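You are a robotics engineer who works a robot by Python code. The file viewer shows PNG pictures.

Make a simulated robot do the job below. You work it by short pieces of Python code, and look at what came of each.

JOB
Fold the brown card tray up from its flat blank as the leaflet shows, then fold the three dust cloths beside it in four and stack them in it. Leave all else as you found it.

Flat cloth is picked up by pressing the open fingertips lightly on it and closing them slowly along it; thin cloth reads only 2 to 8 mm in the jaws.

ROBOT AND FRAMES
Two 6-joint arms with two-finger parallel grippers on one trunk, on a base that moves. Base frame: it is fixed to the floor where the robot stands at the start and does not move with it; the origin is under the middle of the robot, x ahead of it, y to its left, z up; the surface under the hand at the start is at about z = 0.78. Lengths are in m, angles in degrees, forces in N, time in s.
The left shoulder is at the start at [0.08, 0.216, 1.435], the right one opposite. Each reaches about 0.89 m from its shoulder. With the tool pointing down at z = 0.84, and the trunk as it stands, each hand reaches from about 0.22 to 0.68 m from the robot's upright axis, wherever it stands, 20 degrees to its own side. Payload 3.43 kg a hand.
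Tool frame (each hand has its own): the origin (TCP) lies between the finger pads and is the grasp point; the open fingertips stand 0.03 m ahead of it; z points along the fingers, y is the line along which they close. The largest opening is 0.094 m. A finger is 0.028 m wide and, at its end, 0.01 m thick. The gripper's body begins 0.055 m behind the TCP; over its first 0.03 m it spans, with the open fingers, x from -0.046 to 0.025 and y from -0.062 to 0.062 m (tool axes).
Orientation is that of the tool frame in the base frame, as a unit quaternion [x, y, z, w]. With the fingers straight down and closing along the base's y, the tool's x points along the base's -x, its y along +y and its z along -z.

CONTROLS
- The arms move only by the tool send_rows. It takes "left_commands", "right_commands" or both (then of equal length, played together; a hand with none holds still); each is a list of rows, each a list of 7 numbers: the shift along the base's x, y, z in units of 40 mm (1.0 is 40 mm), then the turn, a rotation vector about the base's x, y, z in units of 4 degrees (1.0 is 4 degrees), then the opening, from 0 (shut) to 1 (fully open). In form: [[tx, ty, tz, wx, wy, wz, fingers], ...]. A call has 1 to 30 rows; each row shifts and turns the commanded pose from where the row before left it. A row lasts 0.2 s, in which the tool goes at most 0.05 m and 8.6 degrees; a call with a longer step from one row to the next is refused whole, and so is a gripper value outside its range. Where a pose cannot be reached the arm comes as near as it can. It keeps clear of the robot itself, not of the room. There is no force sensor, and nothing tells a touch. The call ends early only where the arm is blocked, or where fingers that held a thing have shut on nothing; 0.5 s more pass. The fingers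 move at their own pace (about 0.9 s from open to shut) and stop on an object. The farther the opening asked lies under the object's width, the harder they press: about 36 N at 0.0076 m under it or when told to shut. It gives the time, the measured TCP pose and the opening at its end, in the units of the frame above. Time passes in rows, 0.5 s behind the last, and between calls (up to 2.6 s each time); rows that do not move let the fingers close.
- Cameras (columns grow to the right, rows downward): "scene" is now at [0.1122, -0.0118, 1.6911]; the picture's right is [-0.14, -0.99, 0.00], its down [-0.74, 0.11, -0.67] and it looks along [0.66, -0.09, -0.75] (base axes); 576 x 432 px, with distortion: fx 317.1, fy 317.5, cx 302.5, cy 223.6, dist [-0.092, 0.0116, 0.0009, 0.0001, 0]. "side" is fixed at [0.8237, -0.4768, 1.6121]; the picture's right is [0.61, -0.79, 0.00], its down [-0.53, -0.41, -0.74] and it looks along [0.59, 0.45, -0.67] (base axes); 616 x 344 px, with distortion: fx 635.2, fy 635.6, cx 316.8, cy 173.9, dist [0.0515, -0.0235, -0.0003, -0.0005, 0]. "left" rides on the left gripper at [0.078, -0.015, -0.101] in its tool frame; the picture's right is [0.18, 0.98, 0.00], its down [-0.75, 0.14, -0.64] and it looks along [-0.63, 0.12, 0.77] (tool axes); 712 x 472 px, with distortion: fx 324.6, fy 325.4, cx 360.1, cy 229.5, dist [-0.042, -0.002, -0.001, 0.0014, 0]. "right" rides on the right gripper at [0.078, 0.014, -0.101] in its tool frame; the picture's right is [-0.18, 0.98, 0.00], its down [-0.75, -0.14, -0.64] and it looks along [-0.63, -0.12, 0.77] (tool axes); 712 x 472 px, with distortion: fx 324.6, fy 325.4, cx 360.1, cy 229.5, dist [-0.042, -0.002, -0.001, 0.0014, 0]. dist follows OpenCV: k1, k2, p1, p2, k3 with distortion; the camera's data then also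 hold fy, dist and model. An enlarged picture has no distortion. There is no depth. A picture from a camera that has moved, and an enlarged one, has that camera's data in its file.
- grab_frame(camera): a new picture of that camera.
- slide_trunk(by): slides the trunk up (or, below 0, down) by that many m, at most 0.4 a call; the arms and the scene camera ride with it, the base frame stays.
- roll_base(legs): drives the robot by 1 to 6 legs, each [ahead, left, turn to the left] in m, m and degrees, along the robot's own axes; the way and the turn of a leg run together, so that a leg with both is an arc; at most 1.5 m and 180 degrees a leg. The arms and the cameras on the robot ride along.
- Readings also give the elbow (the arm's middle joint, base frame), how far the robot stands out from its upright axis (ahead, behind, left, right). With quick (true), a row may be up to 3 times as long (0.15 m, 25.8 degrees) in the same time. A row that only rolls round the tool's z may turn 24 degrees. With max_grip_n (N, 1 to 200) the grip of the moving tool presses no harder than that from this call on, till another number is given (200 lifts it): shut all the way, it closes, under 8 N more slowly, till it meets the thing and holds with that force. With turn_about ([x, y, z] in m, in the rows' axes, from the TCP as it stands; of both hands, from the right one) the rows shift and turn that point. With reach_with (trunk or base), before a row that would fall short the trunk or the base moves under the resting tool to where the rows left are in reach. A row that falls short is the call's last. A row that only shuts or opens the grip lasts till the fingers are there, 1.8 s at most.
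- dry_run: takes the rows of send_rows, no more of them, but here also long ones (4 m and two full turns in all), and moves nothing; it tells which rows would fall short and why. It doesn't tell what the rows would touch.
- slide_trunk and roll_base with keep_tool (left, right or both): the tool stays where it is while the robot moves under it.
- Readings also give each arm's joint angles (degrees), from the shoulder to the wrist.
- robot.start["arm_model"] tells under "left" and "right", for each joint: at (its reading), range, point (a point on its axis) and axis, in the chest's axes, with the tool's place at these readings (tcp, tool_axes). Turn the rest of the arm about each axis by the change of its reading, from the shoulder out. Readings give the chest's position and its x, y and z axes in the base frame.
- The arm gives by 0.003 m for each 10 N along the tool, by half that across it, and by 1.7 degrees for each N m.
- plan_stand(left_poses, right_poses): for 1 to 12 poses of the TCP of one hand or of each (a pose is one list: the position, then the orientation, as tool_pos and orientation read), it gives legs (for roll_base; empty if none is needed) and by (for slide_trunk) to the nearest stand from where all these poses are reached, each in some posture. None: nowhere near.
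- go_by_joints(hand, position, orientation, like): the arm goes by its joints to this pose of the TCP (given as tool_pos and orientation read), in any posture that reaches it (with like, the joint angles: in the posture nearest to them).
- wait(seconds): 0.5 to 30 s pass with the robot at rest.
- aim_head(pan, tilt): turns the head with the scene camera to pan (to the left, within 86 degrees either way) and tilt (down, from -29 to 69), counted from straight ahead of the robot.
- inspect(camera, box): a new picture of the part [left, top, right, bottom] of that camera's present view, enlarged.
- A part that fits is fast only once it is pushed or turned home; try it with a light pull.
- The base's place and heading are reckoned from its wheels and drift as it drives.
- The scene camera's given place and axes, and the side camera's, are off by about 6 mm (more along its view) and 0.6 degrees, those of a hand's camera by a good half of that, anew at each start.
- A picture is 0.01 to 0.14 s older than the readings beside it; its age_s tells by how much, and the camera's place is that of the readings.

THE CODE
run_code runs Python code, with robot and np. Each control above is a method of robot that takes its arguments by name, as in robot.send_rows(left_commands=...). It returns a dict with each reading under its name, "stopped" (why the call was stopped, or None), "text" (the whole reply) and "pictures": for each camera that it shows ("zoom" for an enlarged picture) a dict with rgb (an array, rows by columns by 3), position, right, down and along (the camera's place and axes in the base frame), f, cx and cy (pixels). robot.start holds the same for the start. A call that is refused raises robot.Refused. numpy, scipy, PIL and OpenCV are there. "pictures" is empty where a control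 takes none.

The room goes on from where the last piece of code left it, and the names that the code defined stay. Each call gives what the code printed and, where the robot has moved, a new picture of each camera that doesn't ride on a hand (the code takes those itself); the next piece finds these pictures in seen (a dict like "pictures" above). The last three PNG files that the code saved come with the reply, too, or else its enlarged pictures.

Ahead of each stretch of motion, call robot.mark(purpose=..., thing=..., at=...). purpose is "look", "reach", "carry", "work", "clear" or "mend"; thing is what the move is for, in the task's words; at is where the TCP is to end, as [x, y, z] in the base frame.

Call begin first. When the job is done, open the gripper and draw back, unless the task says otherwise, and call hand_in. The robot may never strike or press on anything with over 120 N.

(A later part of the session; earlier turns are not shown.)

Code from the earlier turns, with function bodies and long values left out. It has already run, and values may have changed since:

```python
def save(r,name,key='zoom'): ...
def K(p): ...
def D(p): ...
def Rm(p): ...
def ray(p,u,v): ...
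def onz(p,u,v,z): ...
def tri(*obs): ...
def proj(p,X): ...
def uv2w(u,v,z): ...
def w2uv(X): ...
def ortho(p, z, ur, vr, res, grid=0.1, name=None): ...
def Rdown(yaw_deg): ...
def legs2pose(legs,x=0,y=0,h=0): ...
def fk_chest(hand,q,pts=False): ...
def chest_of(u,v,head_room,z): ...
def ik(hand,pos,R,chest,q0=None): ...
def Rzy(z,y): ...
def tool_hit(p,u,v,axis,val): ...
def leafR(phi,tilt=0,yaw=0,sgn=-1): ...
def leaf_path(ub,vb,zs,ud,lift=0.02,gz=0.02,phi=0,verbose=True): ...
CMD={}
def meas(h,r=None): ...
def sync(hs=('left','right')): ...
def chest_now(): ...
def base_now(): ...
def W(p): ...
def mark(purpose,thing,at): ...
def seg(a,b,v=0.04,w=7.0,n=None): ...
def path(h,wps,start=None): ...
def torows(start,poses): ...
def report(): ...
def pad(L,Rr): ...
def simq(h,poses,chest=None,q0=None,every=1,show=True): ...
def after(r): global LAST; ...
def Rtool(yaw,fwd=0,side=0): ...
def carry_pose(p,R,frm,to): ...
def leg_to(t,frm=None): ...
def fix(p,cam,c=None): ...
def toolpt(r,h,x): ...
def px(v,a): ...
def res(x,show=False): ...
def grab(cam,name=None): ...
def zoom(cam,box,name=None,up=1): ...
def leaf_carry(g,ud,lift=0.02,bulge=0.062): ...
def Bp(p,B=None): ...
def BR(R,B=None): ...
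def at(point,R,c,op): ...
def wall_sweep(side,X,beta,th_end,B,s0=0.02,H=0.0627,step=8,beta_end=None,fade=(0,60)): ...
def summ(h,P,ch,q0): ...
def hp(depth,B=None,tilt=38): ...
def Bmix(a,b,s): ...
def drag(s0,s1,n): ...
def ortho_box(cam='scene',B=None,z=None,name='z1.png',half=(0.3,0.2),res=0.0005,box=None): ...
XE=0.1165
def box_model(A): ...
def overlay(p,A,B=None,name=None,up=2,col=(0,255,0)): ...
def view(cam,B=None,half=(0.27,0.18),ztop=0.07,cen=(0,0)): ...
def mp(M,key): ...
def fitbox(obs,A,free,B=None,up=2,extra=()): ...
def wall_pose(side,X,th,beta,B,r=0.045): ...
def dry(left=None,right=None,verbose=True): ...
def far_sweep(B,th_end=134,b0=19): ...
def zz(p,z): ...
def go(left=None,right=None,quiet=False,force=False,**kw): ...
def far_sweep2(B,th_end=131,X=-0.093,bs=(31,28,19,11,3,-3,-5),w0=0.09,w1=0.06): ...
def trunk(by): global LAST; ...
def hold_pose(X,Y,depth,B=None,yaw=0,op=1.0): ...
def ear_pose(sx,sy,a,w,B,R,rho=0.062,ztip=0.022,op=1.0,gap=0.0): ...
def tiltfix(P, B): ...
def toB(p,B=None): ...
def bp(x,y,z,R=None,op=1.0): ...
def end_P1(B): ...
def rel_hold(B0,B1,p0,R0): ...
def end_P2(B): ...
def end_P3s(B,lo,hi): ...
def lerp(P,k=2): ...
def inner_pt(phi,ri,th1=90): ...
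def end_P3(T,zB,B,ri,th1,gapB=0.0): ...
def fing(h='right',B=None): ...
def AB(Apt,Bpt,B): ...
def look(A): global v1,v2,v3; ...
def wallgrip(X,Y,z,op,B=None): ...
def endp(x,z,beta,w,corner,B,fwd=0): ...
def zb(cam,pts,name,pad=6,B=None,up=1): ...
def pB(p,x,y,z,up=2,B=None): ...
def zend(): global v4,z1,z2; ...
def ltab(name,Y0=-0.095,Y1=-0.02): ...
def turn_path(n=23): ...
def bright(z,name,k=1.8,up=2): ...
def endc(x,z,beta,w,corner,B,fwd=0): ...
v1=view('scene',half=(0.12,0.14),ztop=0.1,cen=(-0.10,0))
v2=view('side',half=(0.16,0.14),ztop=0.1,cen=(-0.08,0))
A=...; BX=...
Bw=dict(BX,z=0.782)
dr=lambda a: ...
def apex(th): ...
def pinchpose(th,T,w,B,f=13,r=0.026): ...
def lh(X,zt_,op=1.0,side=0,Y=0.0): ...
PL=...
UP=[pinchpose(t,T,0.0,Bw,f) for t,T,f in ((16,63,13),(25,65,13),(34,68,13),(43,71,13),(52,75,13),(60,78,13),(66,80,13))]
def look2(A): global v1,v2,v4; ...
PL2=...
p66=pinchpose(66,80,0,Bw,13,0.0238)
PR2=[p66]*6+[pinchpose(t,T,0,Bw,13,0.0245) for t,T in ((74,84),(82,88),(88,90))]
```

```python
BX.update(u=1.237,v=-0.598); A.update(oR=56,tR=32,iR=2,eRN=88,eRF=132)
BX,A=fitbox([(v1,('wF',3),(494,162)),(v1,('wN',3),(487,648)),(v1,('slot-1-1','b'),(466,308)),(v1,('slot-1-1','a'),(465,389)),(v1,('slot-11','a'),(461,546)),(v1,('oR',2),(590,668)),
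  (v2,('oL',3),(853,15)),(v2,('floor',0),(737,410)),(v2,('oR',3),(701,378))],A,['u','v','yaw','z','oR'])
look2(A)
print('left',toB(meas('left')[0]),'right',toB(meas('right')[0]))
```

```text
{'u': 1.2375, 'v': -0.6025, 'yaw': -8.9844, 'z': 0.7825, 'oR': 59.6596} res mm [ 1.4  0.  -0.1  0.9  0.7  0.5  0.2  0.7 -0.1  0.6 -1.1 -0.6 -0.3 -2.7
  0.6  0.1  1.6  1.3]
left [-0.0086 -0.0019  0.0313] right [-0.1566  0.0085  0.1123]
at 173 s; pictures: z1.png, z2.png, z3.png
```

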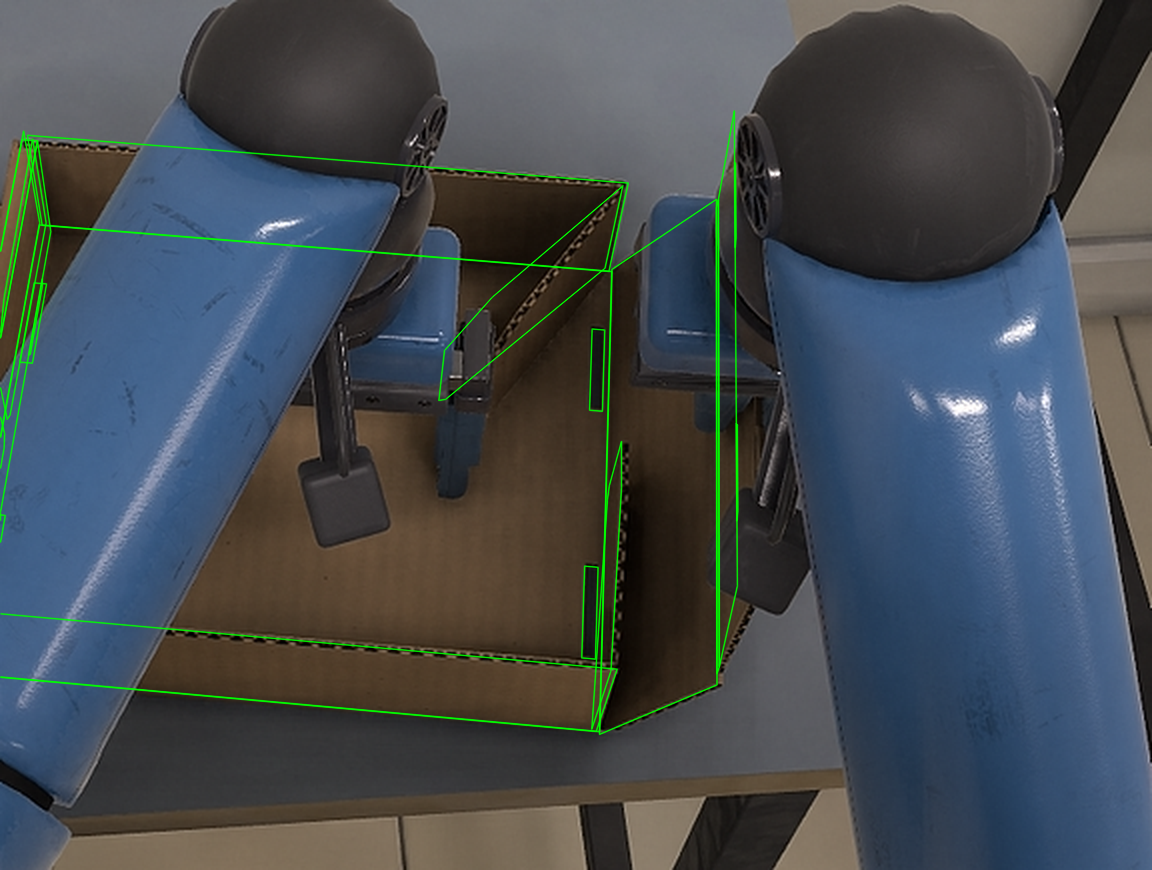

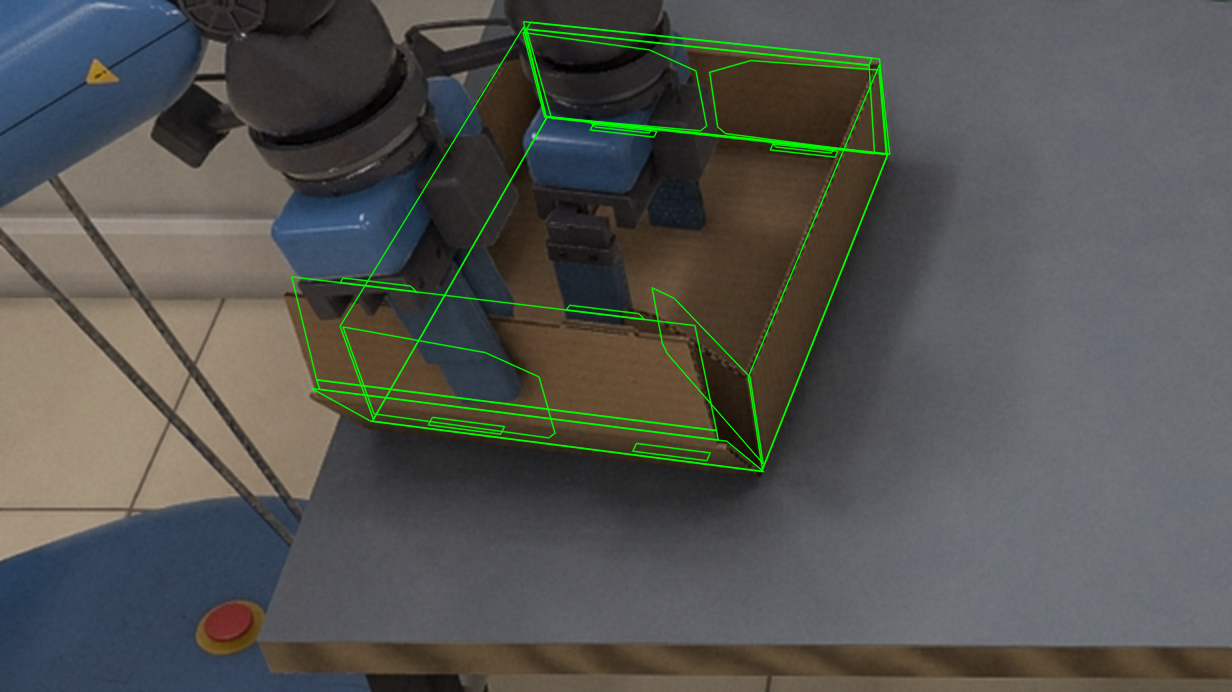

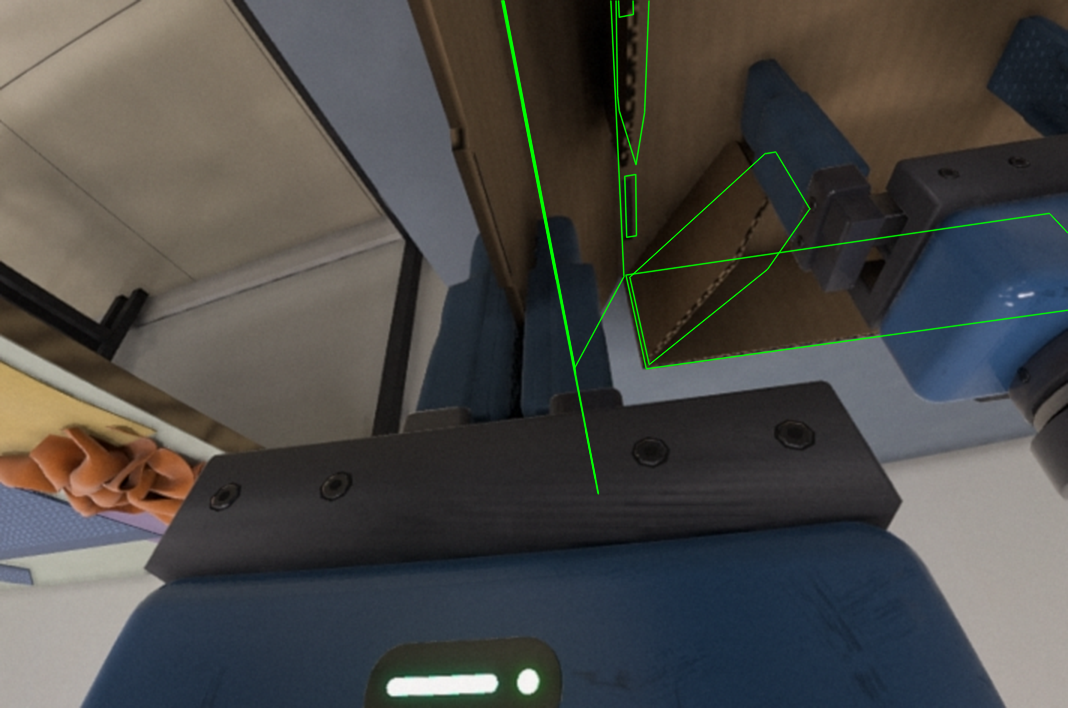

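```python
A.update(tR=35,iR=0)
_,A=fitbox([(v2,('iR',3),(690,340)),(v2,('iR',2),(287,294)),(v2,('oR',2),(311,394)),(v2,('oR',3),(727,443)),(v1,('oR',2),(720,685))],A,['oR','tR'])
p,R,w=meas('right'); q=toB(p+R.apply([0,0,0.03])); print('tips',-q[0]-XE,q[1],q[2],'apex',apex(A['oR']))
za=zb('scene',[(-0.17,0.10,0.06),(-0.10,0.10,0.07),(-0.10,0.09,0.0),(-0.17,0.09,0.03)],None,pad=4); bright(za,'z1.png',1.5)
zc=zb('side',[(-0.17,-0.10,0.045),(-0.16,-0.10,0.13),(-0.10,-0.09,0.0),(-0.10,-0.09,0.07)],None,pad=4); bright(zc,'z2.png',1.5)
zd=grab('left'); overlay(zd,A,BX,'z3.png',1.5);
```

```text
{'oR': 57.8722, 'tR': 30.0088} res mm [-0.6  0.1 -1.7 -1.4 -0.6 -0.9 -0.7  1.   0.4  0.3]
tips 0.03979469076539645 0.0016779172910392666 0.08313783216399351 apex [0.0348 0.0544]
at 173 s; pictures: z1.png, z2.png, z3.png
```

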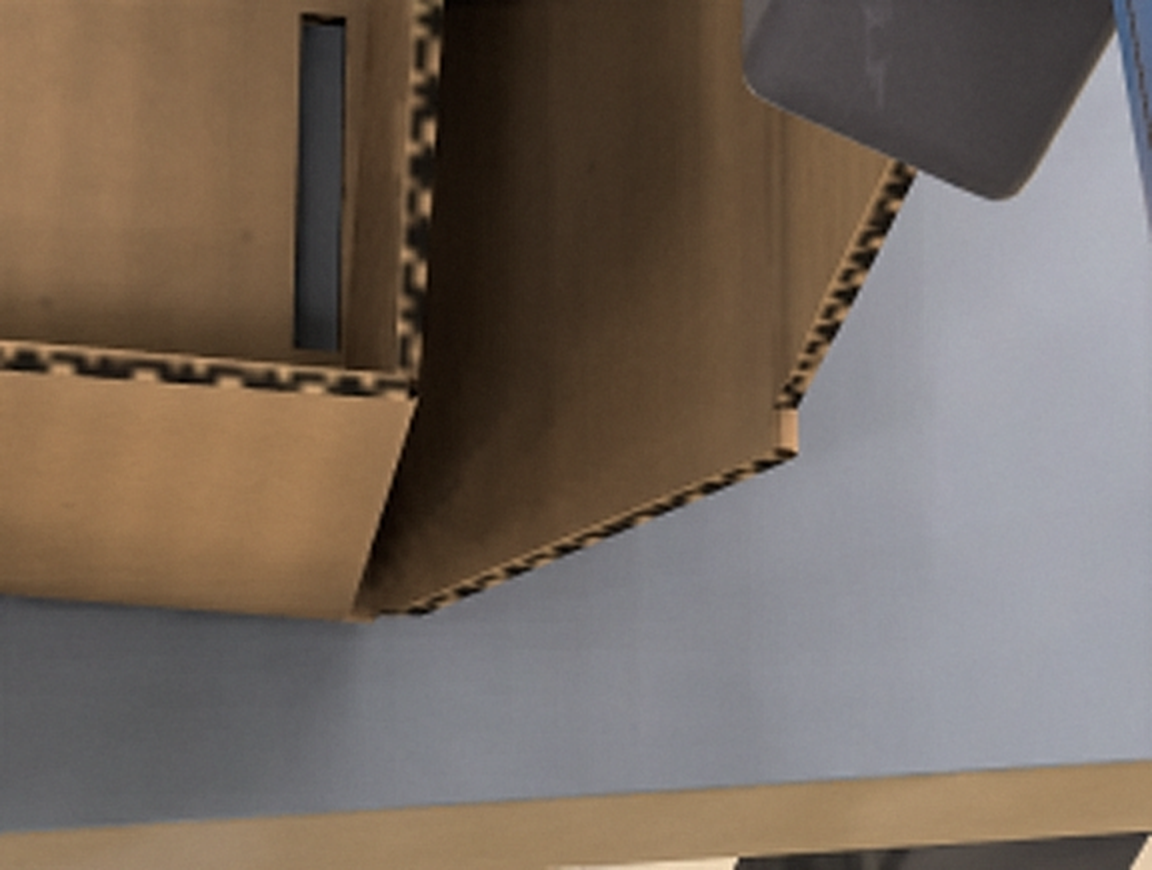

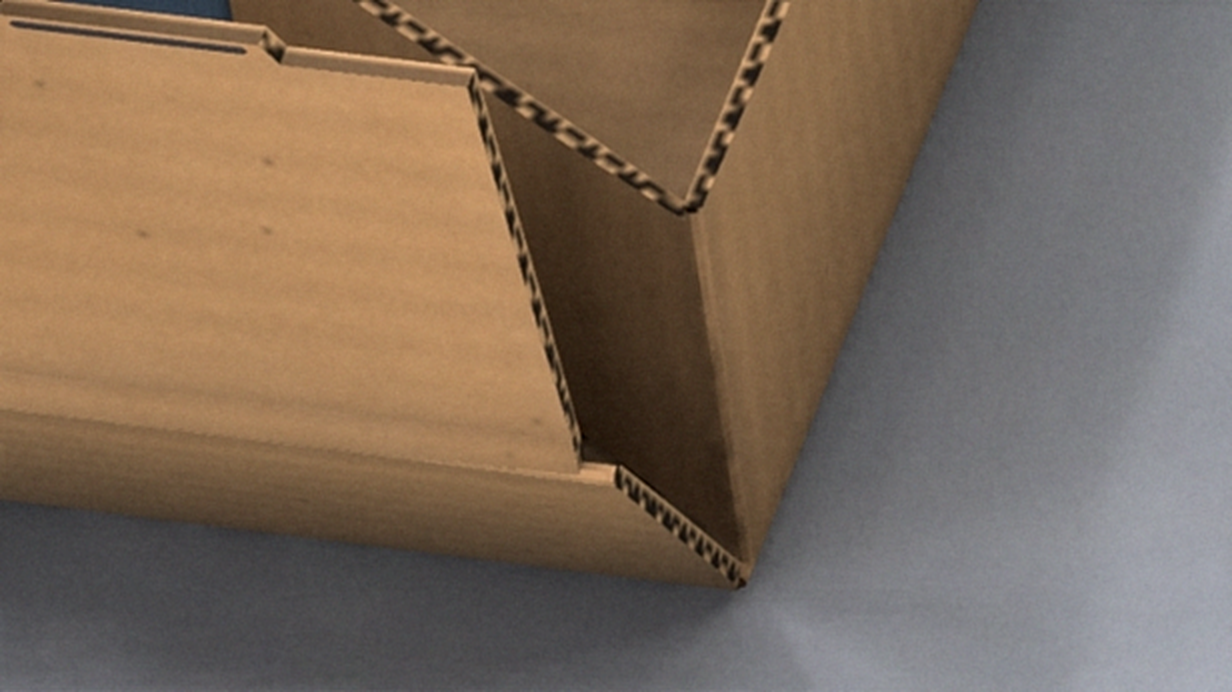

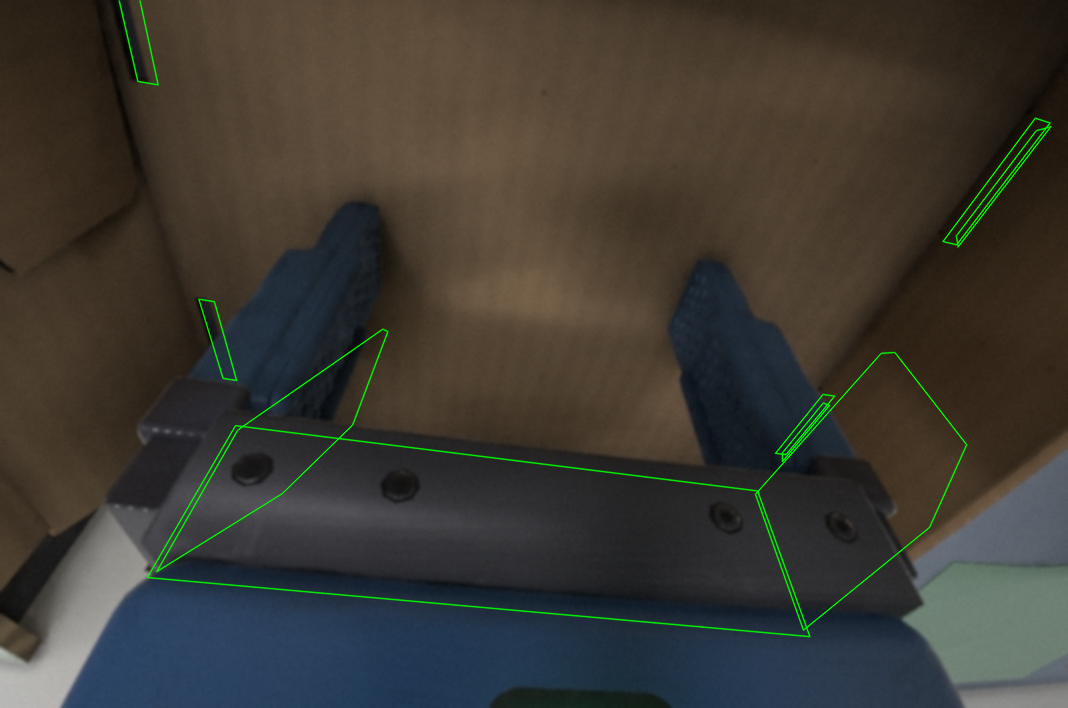

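```python
Bw=dict(u=1.2415,v=-0.603,yaw=-8.5,z=0.782)
R1=[pinchpose(t,T,0,Bw,13,0.0275) for t,T in ((57,88),(68,85),(78,84),(87,84))]
R2=[endp(x,z,b,w,'M',Bw,f) for x,z,b,w,f in ((0.008,0.092,6,0.04,13),(0.016,0.094,7,0.045,13),(0.028,0.104,10,0.045,13),(0.042,0.122,16,0.045,14),(0.060,0.130,24,0.047,15),(0.078,0.124,32,0.05,15),(0.090,0.108,40,0.05,13),(0.094,0.090,48,0.05,11),(0.090,0.073,56,0.05,8),(0.080,0.060,63,0.05,5),(0.066,0.054,69,0.05,3))]
c=CMD['left']; qL=toB(c[0],Bw); print(qL)
L2=[c]*9+[lh(qL[0],0.005,Y=qL[1]),lh(qL[0]+0.012,0.009,Y=0.011),lh(0.020,0.010,Y=0.007),lh(0.034,0.008,Y=0.0),lh(0.035,-0.001),lh(0.035,-0.011)]
summ('right',R1+R2,chest_now(),None)
mark('work','end wall of the tray, fold up',R1[-1][0]); go(right=R1,quiet=True)
mark('reach','outside of the tray end wall',R2[-1][0]); go(L2[4:],R2,max_grip_n=200)
BX=dict(Bw,z=0.7808); A.update(oR=46,tR=50,iR=2,eRN=88,eRF=88)
look2(A)
```

```text
[-0.0069 -0.0018  0.0197]
  j1 -10.0 31.0 j4 79.0 124.0 j5 -2.0 67.0 j6 -109.0 -106.0 j7 -12.0 19.0 maxerr 0.0
left [ 1.2756 -0.6078  0.8127] err mm [-0.5  0.4 11. ] deg 0.5 w 0.0936 q [-25.8, 17.8, 0.0, 82.4, 0.0, -100.1, 18.4]
right [ 1.0327 -0.5686  0.8477] err mm [-0.9  1.8  1. ] deg 0.4 w 0.05 q [30.4, 7.9, 0.0, 78.5, 67.0, -106.6, -12.1]
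t 177.1 chest z 1.3303 stopped None
at 177 s; pictures: scene, side, z1.png, z2.png, z3.png
```

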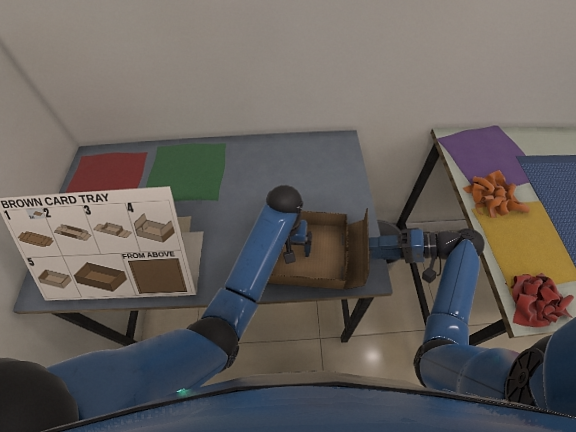

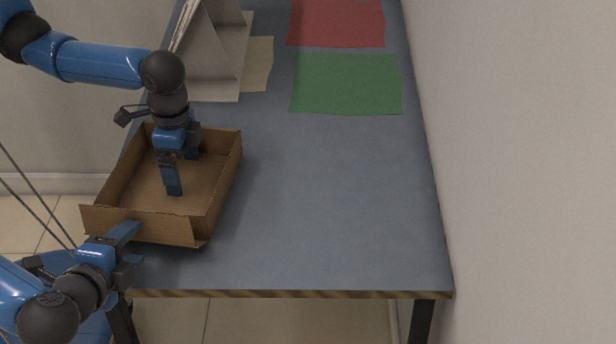

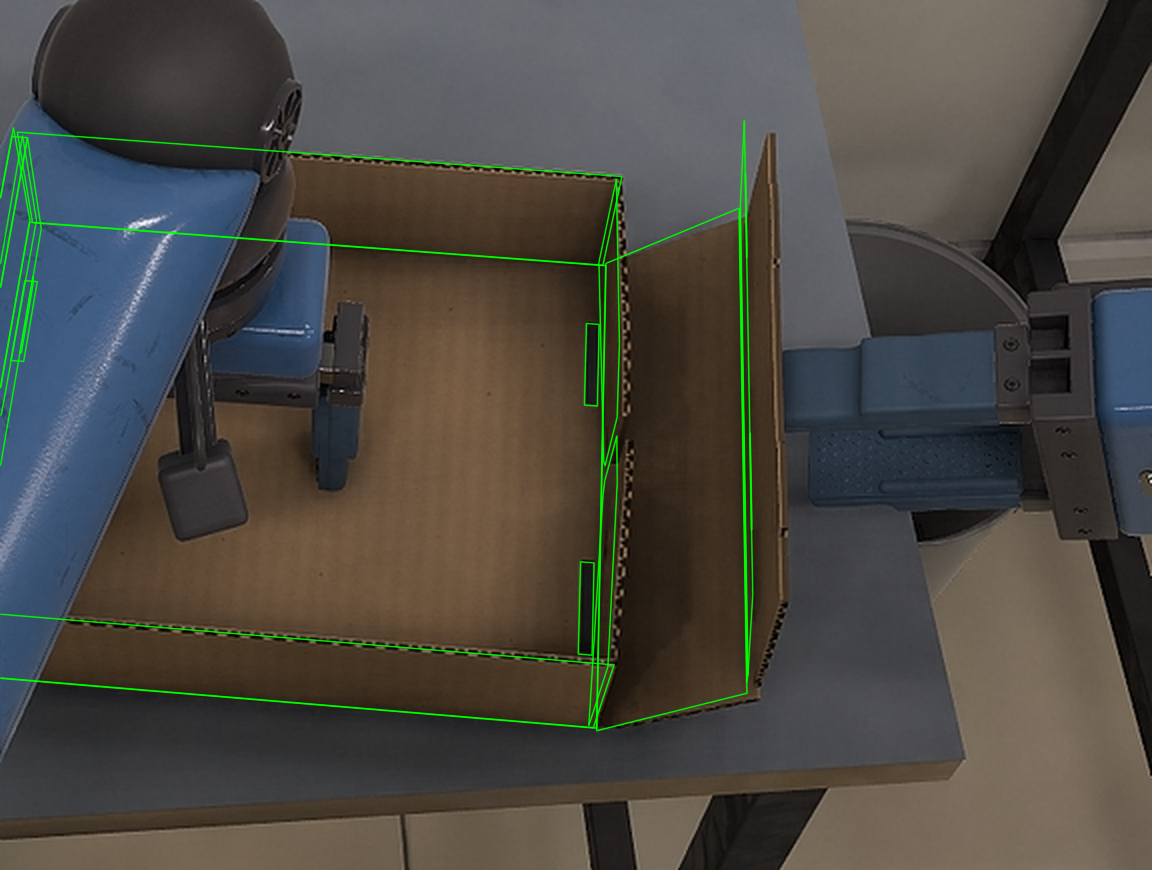

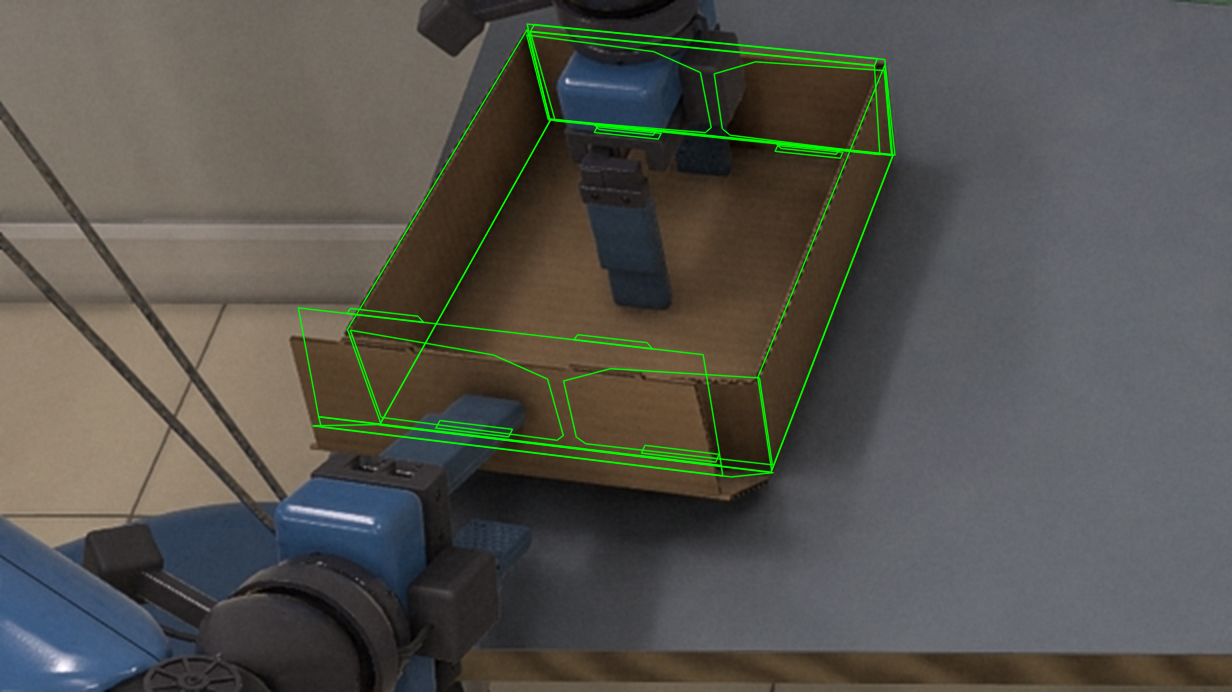

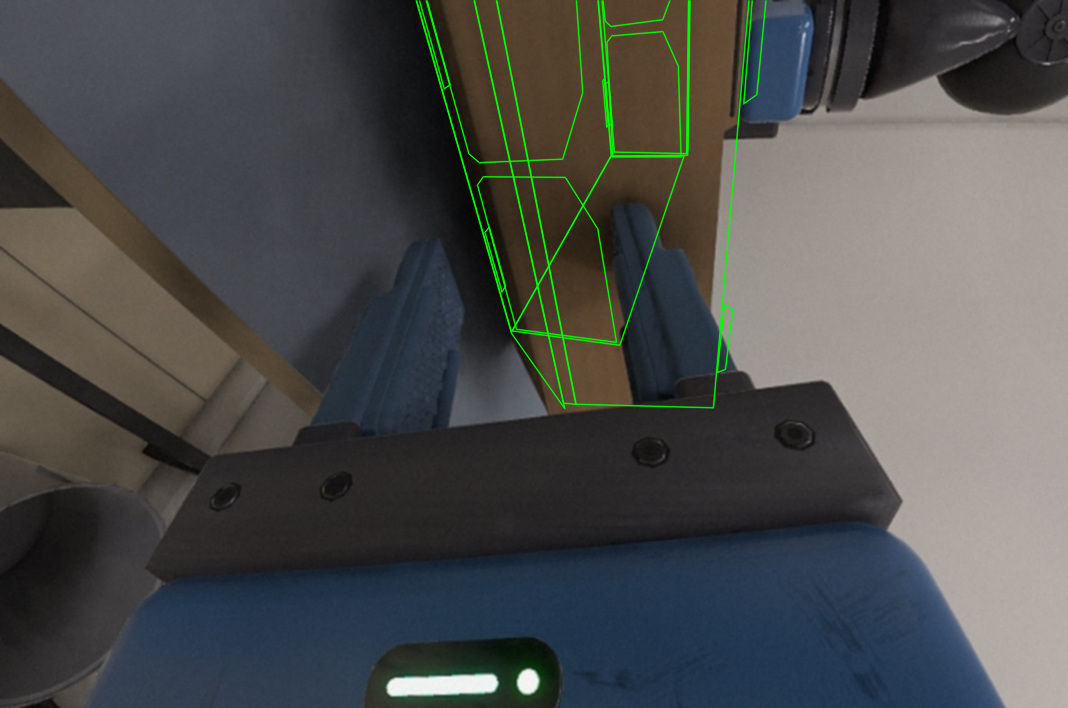

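```python
def Bon(th,ro=0.050,off=0.004): 
    return np.array([0,-0.0011])+ro*dr(th)+off*np.array([np.sin(np.radians(th)),-np.cos(np.radians(th))])
U1=[endp(0.058,0.029,72,0.05,'B',Bw,2)]+[endp(*Bon(t),b,w,'B',Bw,1) for t,b,w in ((39,72,0.05),(47,71,0.05),(55,68,0.051),(63,64,0.052))]
mark('work','end wall of the tray, fold up',U1[-1][0]); go(right=U1); print(fing())
A.update(oR=63,tR=65,iR=3,eRN=88,eRF=88); look2(A)
za=zb('side',[(0.11,-0.08,0.0),(0.11,-0.02,0),(0.11,-0.08,0.015),(0.10,-0.02,0.0)],None,pad=4); bright(za,'z3.png')
```

```text
left [ 1.2755 -0.6078  0.8127] err mm [-0.6  0.3 11. ] deg 0.5 w 0.0936 q [-25.8, 17.8, 0.0, 82.5, 0.0, -100.2, 18.3]
right [ 1.084  -0.5773  0.8602] err mm [-1.   1.8  0. ] deg 0.3 w 0.0533 q [21.9, 5.5, 0.0, 86.8, 64.0, -102.7, -4.2]
t 178.8 chest z 1.3299 stopped None
{'Ao': (0.0002, 0.0981), 'Ap': (0.0045, 0.0891), 'B': (0.0277, 0.0411)}
at 179 s; pictures: scene, side, z1.png, z2.png, z3.png
```

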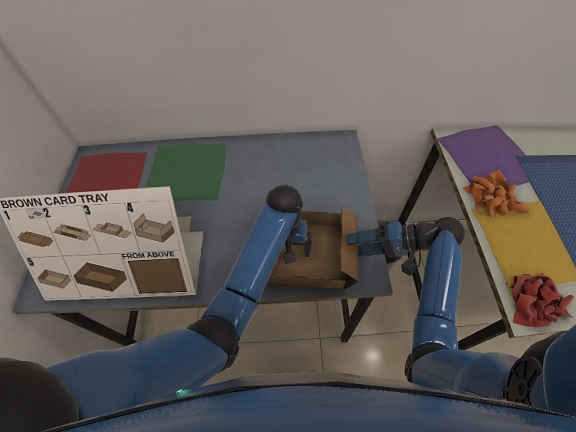

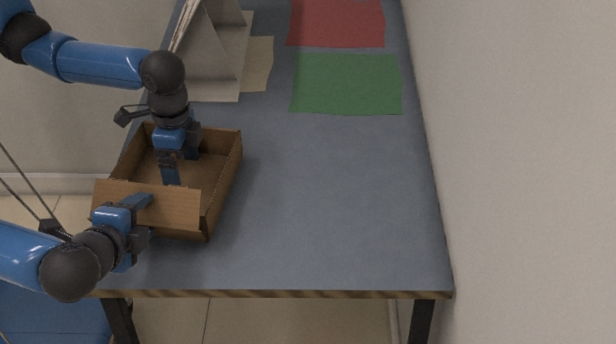

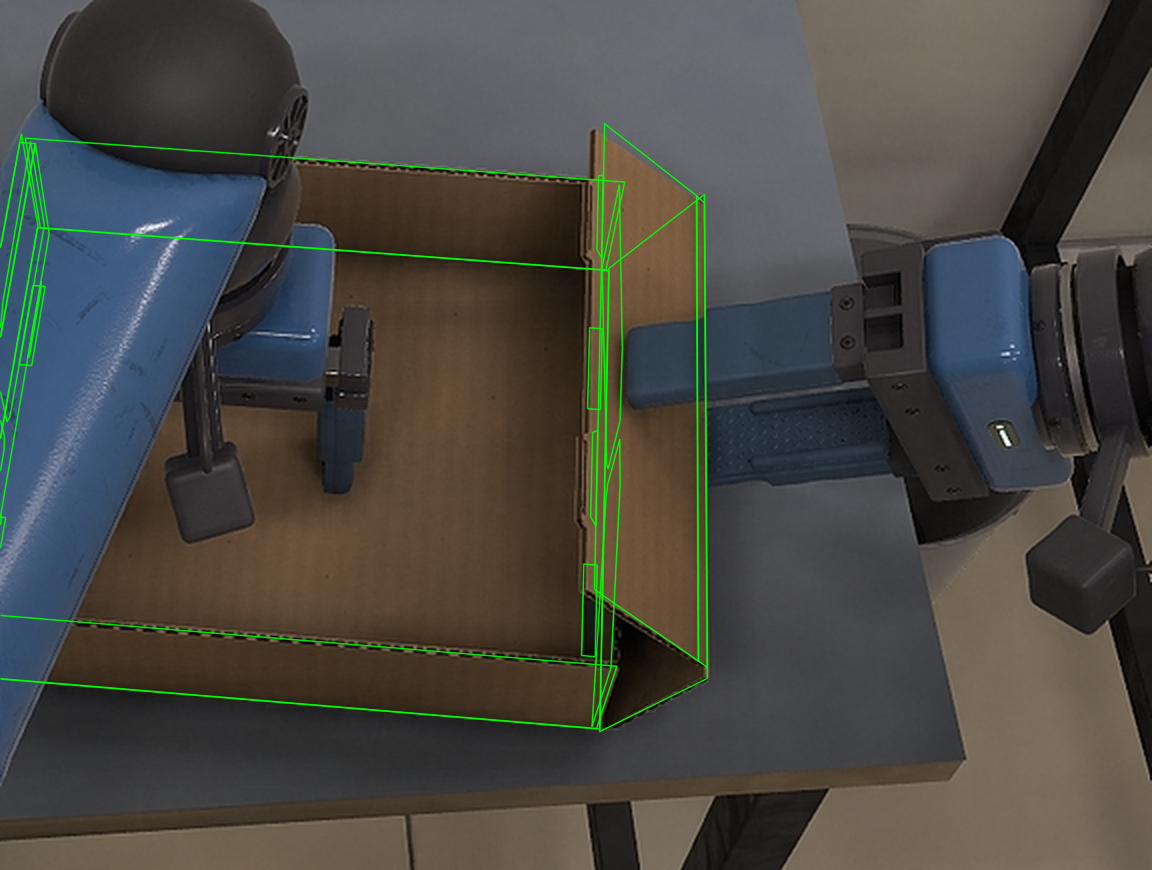

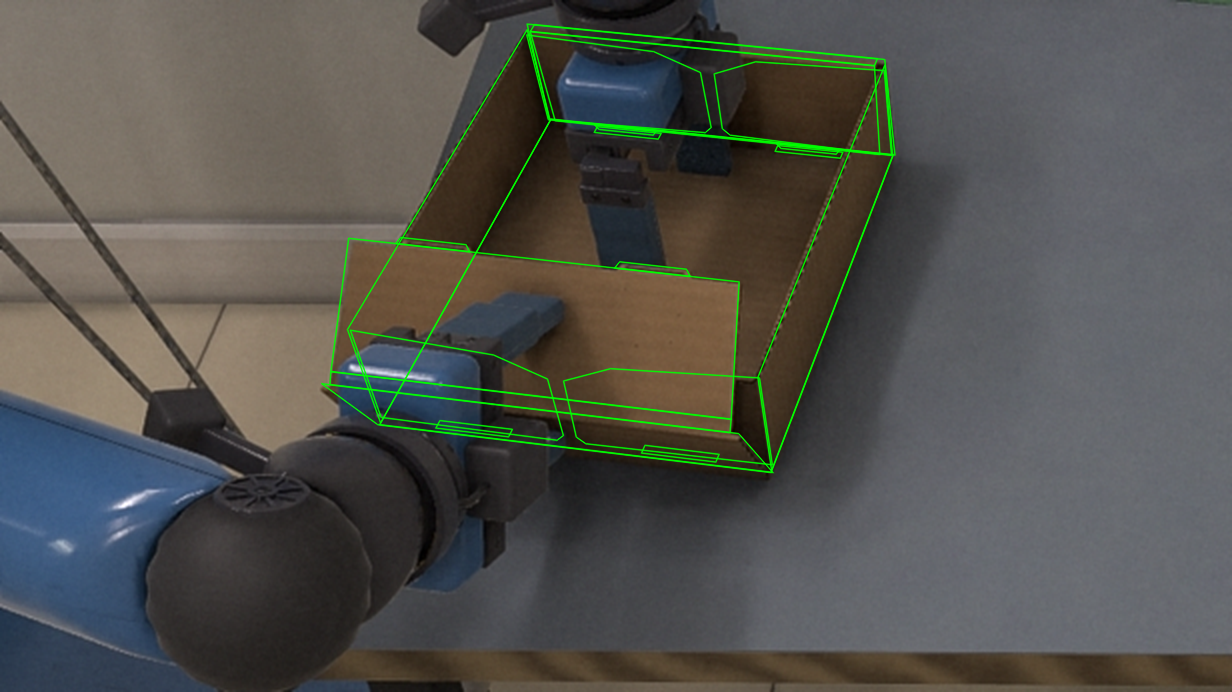

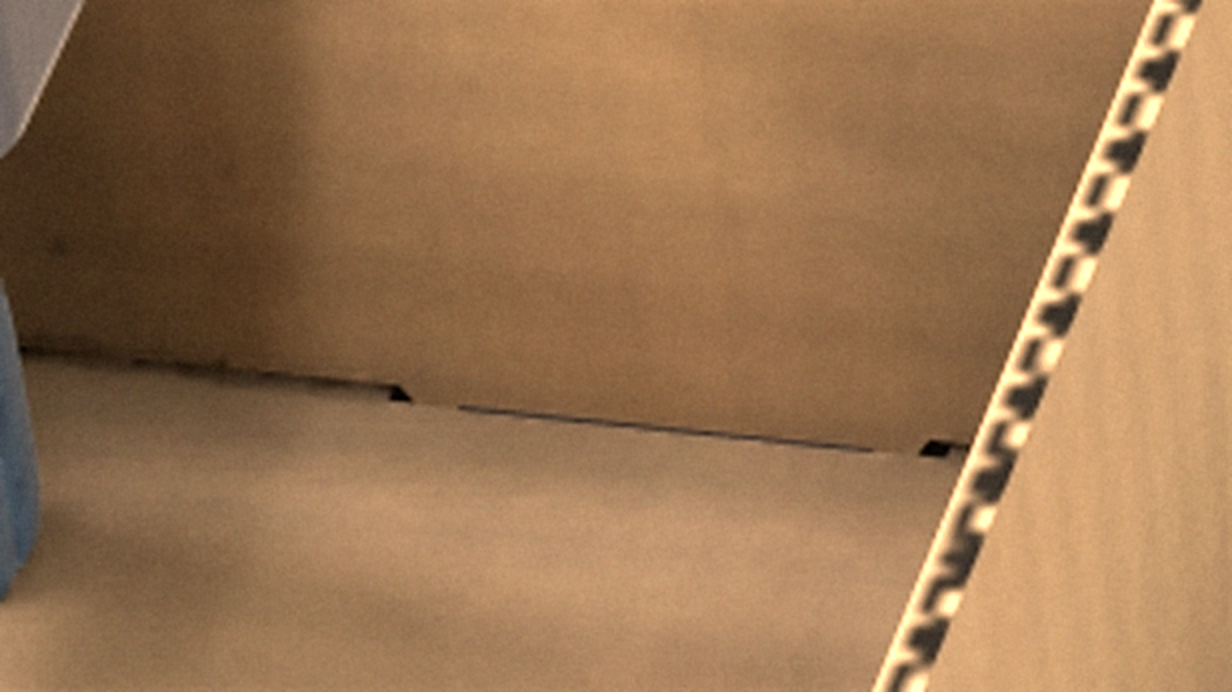

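```python
S_=[(138,0.045,0.036,71),(144,0.047,0.038,79),(151,0.048,0.041,86),(158,0.048,0.043,89.5),(165,0.047,0.044,90),(172,0.046,0.045,90),(179,0.045,0.045,90),(186,0.043,0.045,90),(193,0.041,0.045,90),(200,0.039,0.045,90)]
R3=[end_P3(T,z,Bw,r_,t1,0.003) for T,z,r_,t1 in S_]; print([(s_[0],round(float(b),1),round(float(w),4)) for s_,(_,b,w) in zip(S_,R3)])
P=[x[0] for x in R3]
mark('work','inner wall of the tray, fold over the ears',P[-1][0]); go(right=P); print(fing())
A.update(oR=90,tR=80,iR=30,eRN=90,eRF=90); look2(A)
```

```text
[(138, 60.9, 0.0533), (144, 53.6, 0.0559), (151, 45.8, 0.0591), (158, 39.4, 0.0606), (165, 34.7, 0.0609), (172, 30.0, 0.0606), (179, 25.6, 0.0592), (186, 22.2, 0.0578), (193, 18.8, 0.056), (200, 15.6, 0.0538)]
left [ 1.2755 -0.6079  0.8127] err mm [-0.6  0.3 11. ] deg 0.4 w 0.0936 q [-25.8, 17.8, 0.0, 82.5, 0.0, -100.2, 18.3]
right [ 1.1376 -0.5862  0.8585] err mm [-2.1  1.6  1.4] deg 0.7 w 0.0536 q [-5.6, 7.4, 0.0, 103.8, 15.2, -106.7, 18.7]
t 181.5 chest z 1.3299 stopped None
{'Ao': (-0.0546, 0.0571), 'Ap': (-0.0449, 0.0545), 'B': (0.0068, 0.0406)}
at 182 s; pictures: scene, side, z1.png, z2.png, z3.png
```

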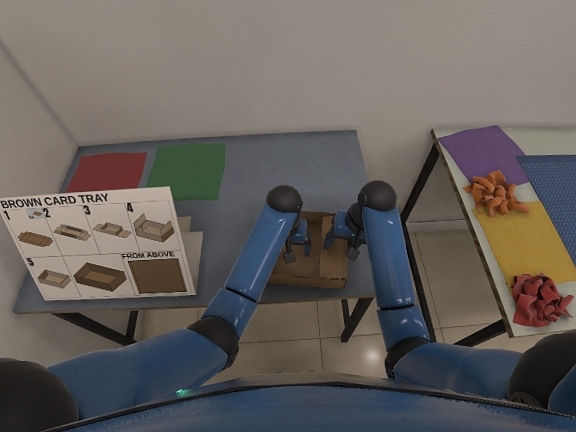

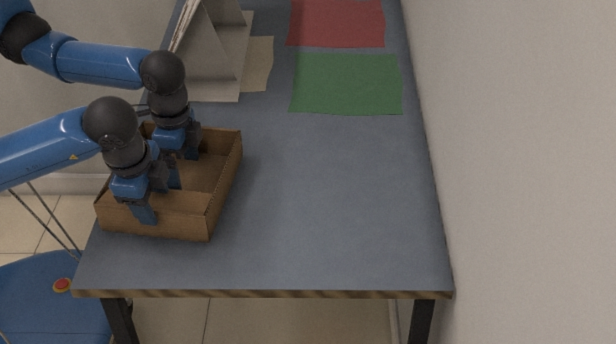

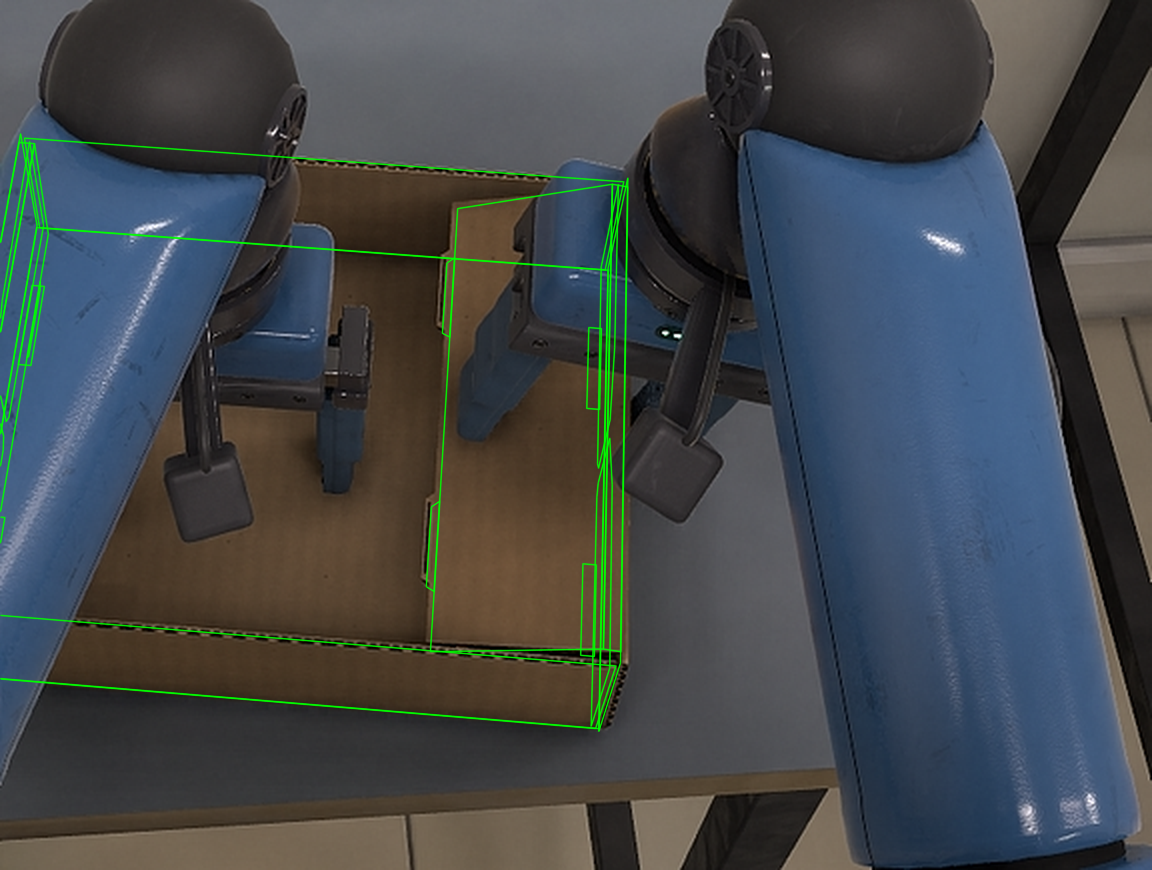

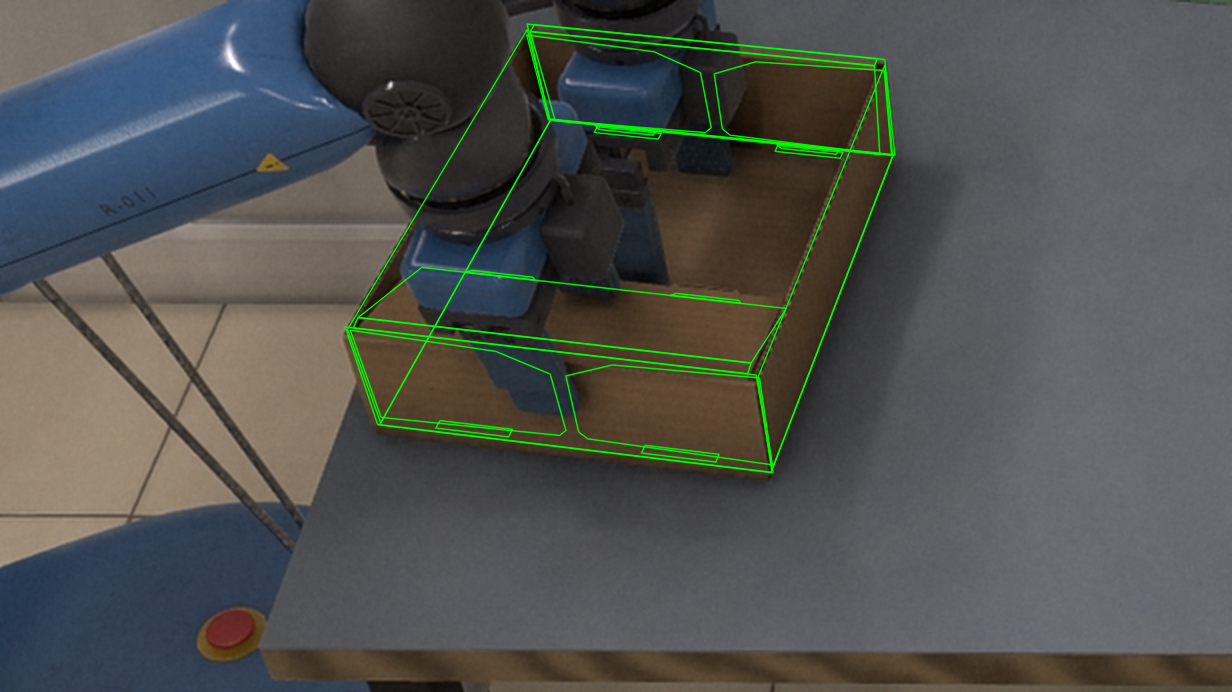

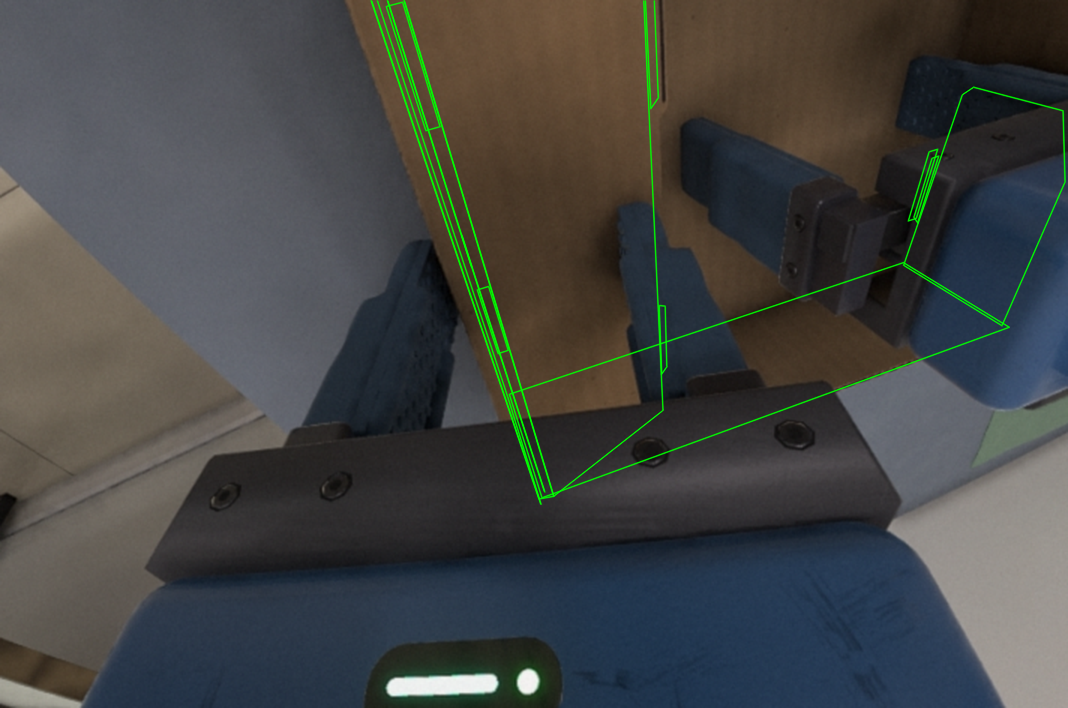

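```python
S_=[(207,0.036,0.046),(214,0.032,0.048),(221,0.028,0.050),(228,0.024,0.052),(234,0.020,0.054),(239,0.016,0.056),(243,0.0125,0.0575)]
R3=[end_P3(T,z,Bw,r_,90,0.0035) for T,z,r_ in S_]; print([(s_[0],round(float(b),1),round(float(w),4)) for s_,(_,b,w) in zip(S_,R3)])
P=[x[0] for x in R3]
c=CMD['left']
Lw=(np.array([1.43,-0.47,0.94]),Rtool(-10,14,-3),0.7)
PL=[c]*4+path('left',[(zz(c[0],0.83),None,1.0,0.03),(zz(c[0]+[0.0,0.004,0],0.865),BR(Rtool(0,3),Bw),0.9,0.04),(zz(c[0]+[0.008,0.012,0],0.90),BR(Rtool(0,8),Bw),0.8,0.04),(Lw[0],Lw[1],Lw[2],0.042,8)])
mark('work','inner wall of the tray, fold down to its slots',P[-1][0]); go(PL,P); print(fing())
A.update(tR=95,iR=58); look2(A)
```

```text
[(207, 12.8, 0.0526), (214, 10.4, 0.0513), (221, 8.1, 0.0491), (228, 5.8, 0.0461), (234, 4.3, 0.0432), (239, 3.6, 0.0403), (243, 3.9, 0.0377)]
left [ 1.4292 -0.4693  0.94  ] err mm [-0.8  0.7  0. ] deg 0.4 w 0.0655 q [-10.0, -11.8, 0.0, 140.9, 0.5, -115.0, 1.4]
right [ 1.1374 -0.5876  0.8255] err mm [-0.8 -0.1 -0.2] deg 0.1 w 0.037 q [-10.9, 8.2, 0.0, 98.1, 3.8, -104.9, 19.8]
t 184.5 chest z 1.3299 stopped None
{'Ao': (-0.0417, 0.0155), 'Ap': (-0.0318, 0.0148), 'B': (0.0052, 0.0123)}
at 185 s; pictures: scene, side, z1.png, z2.png, z3.png
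```

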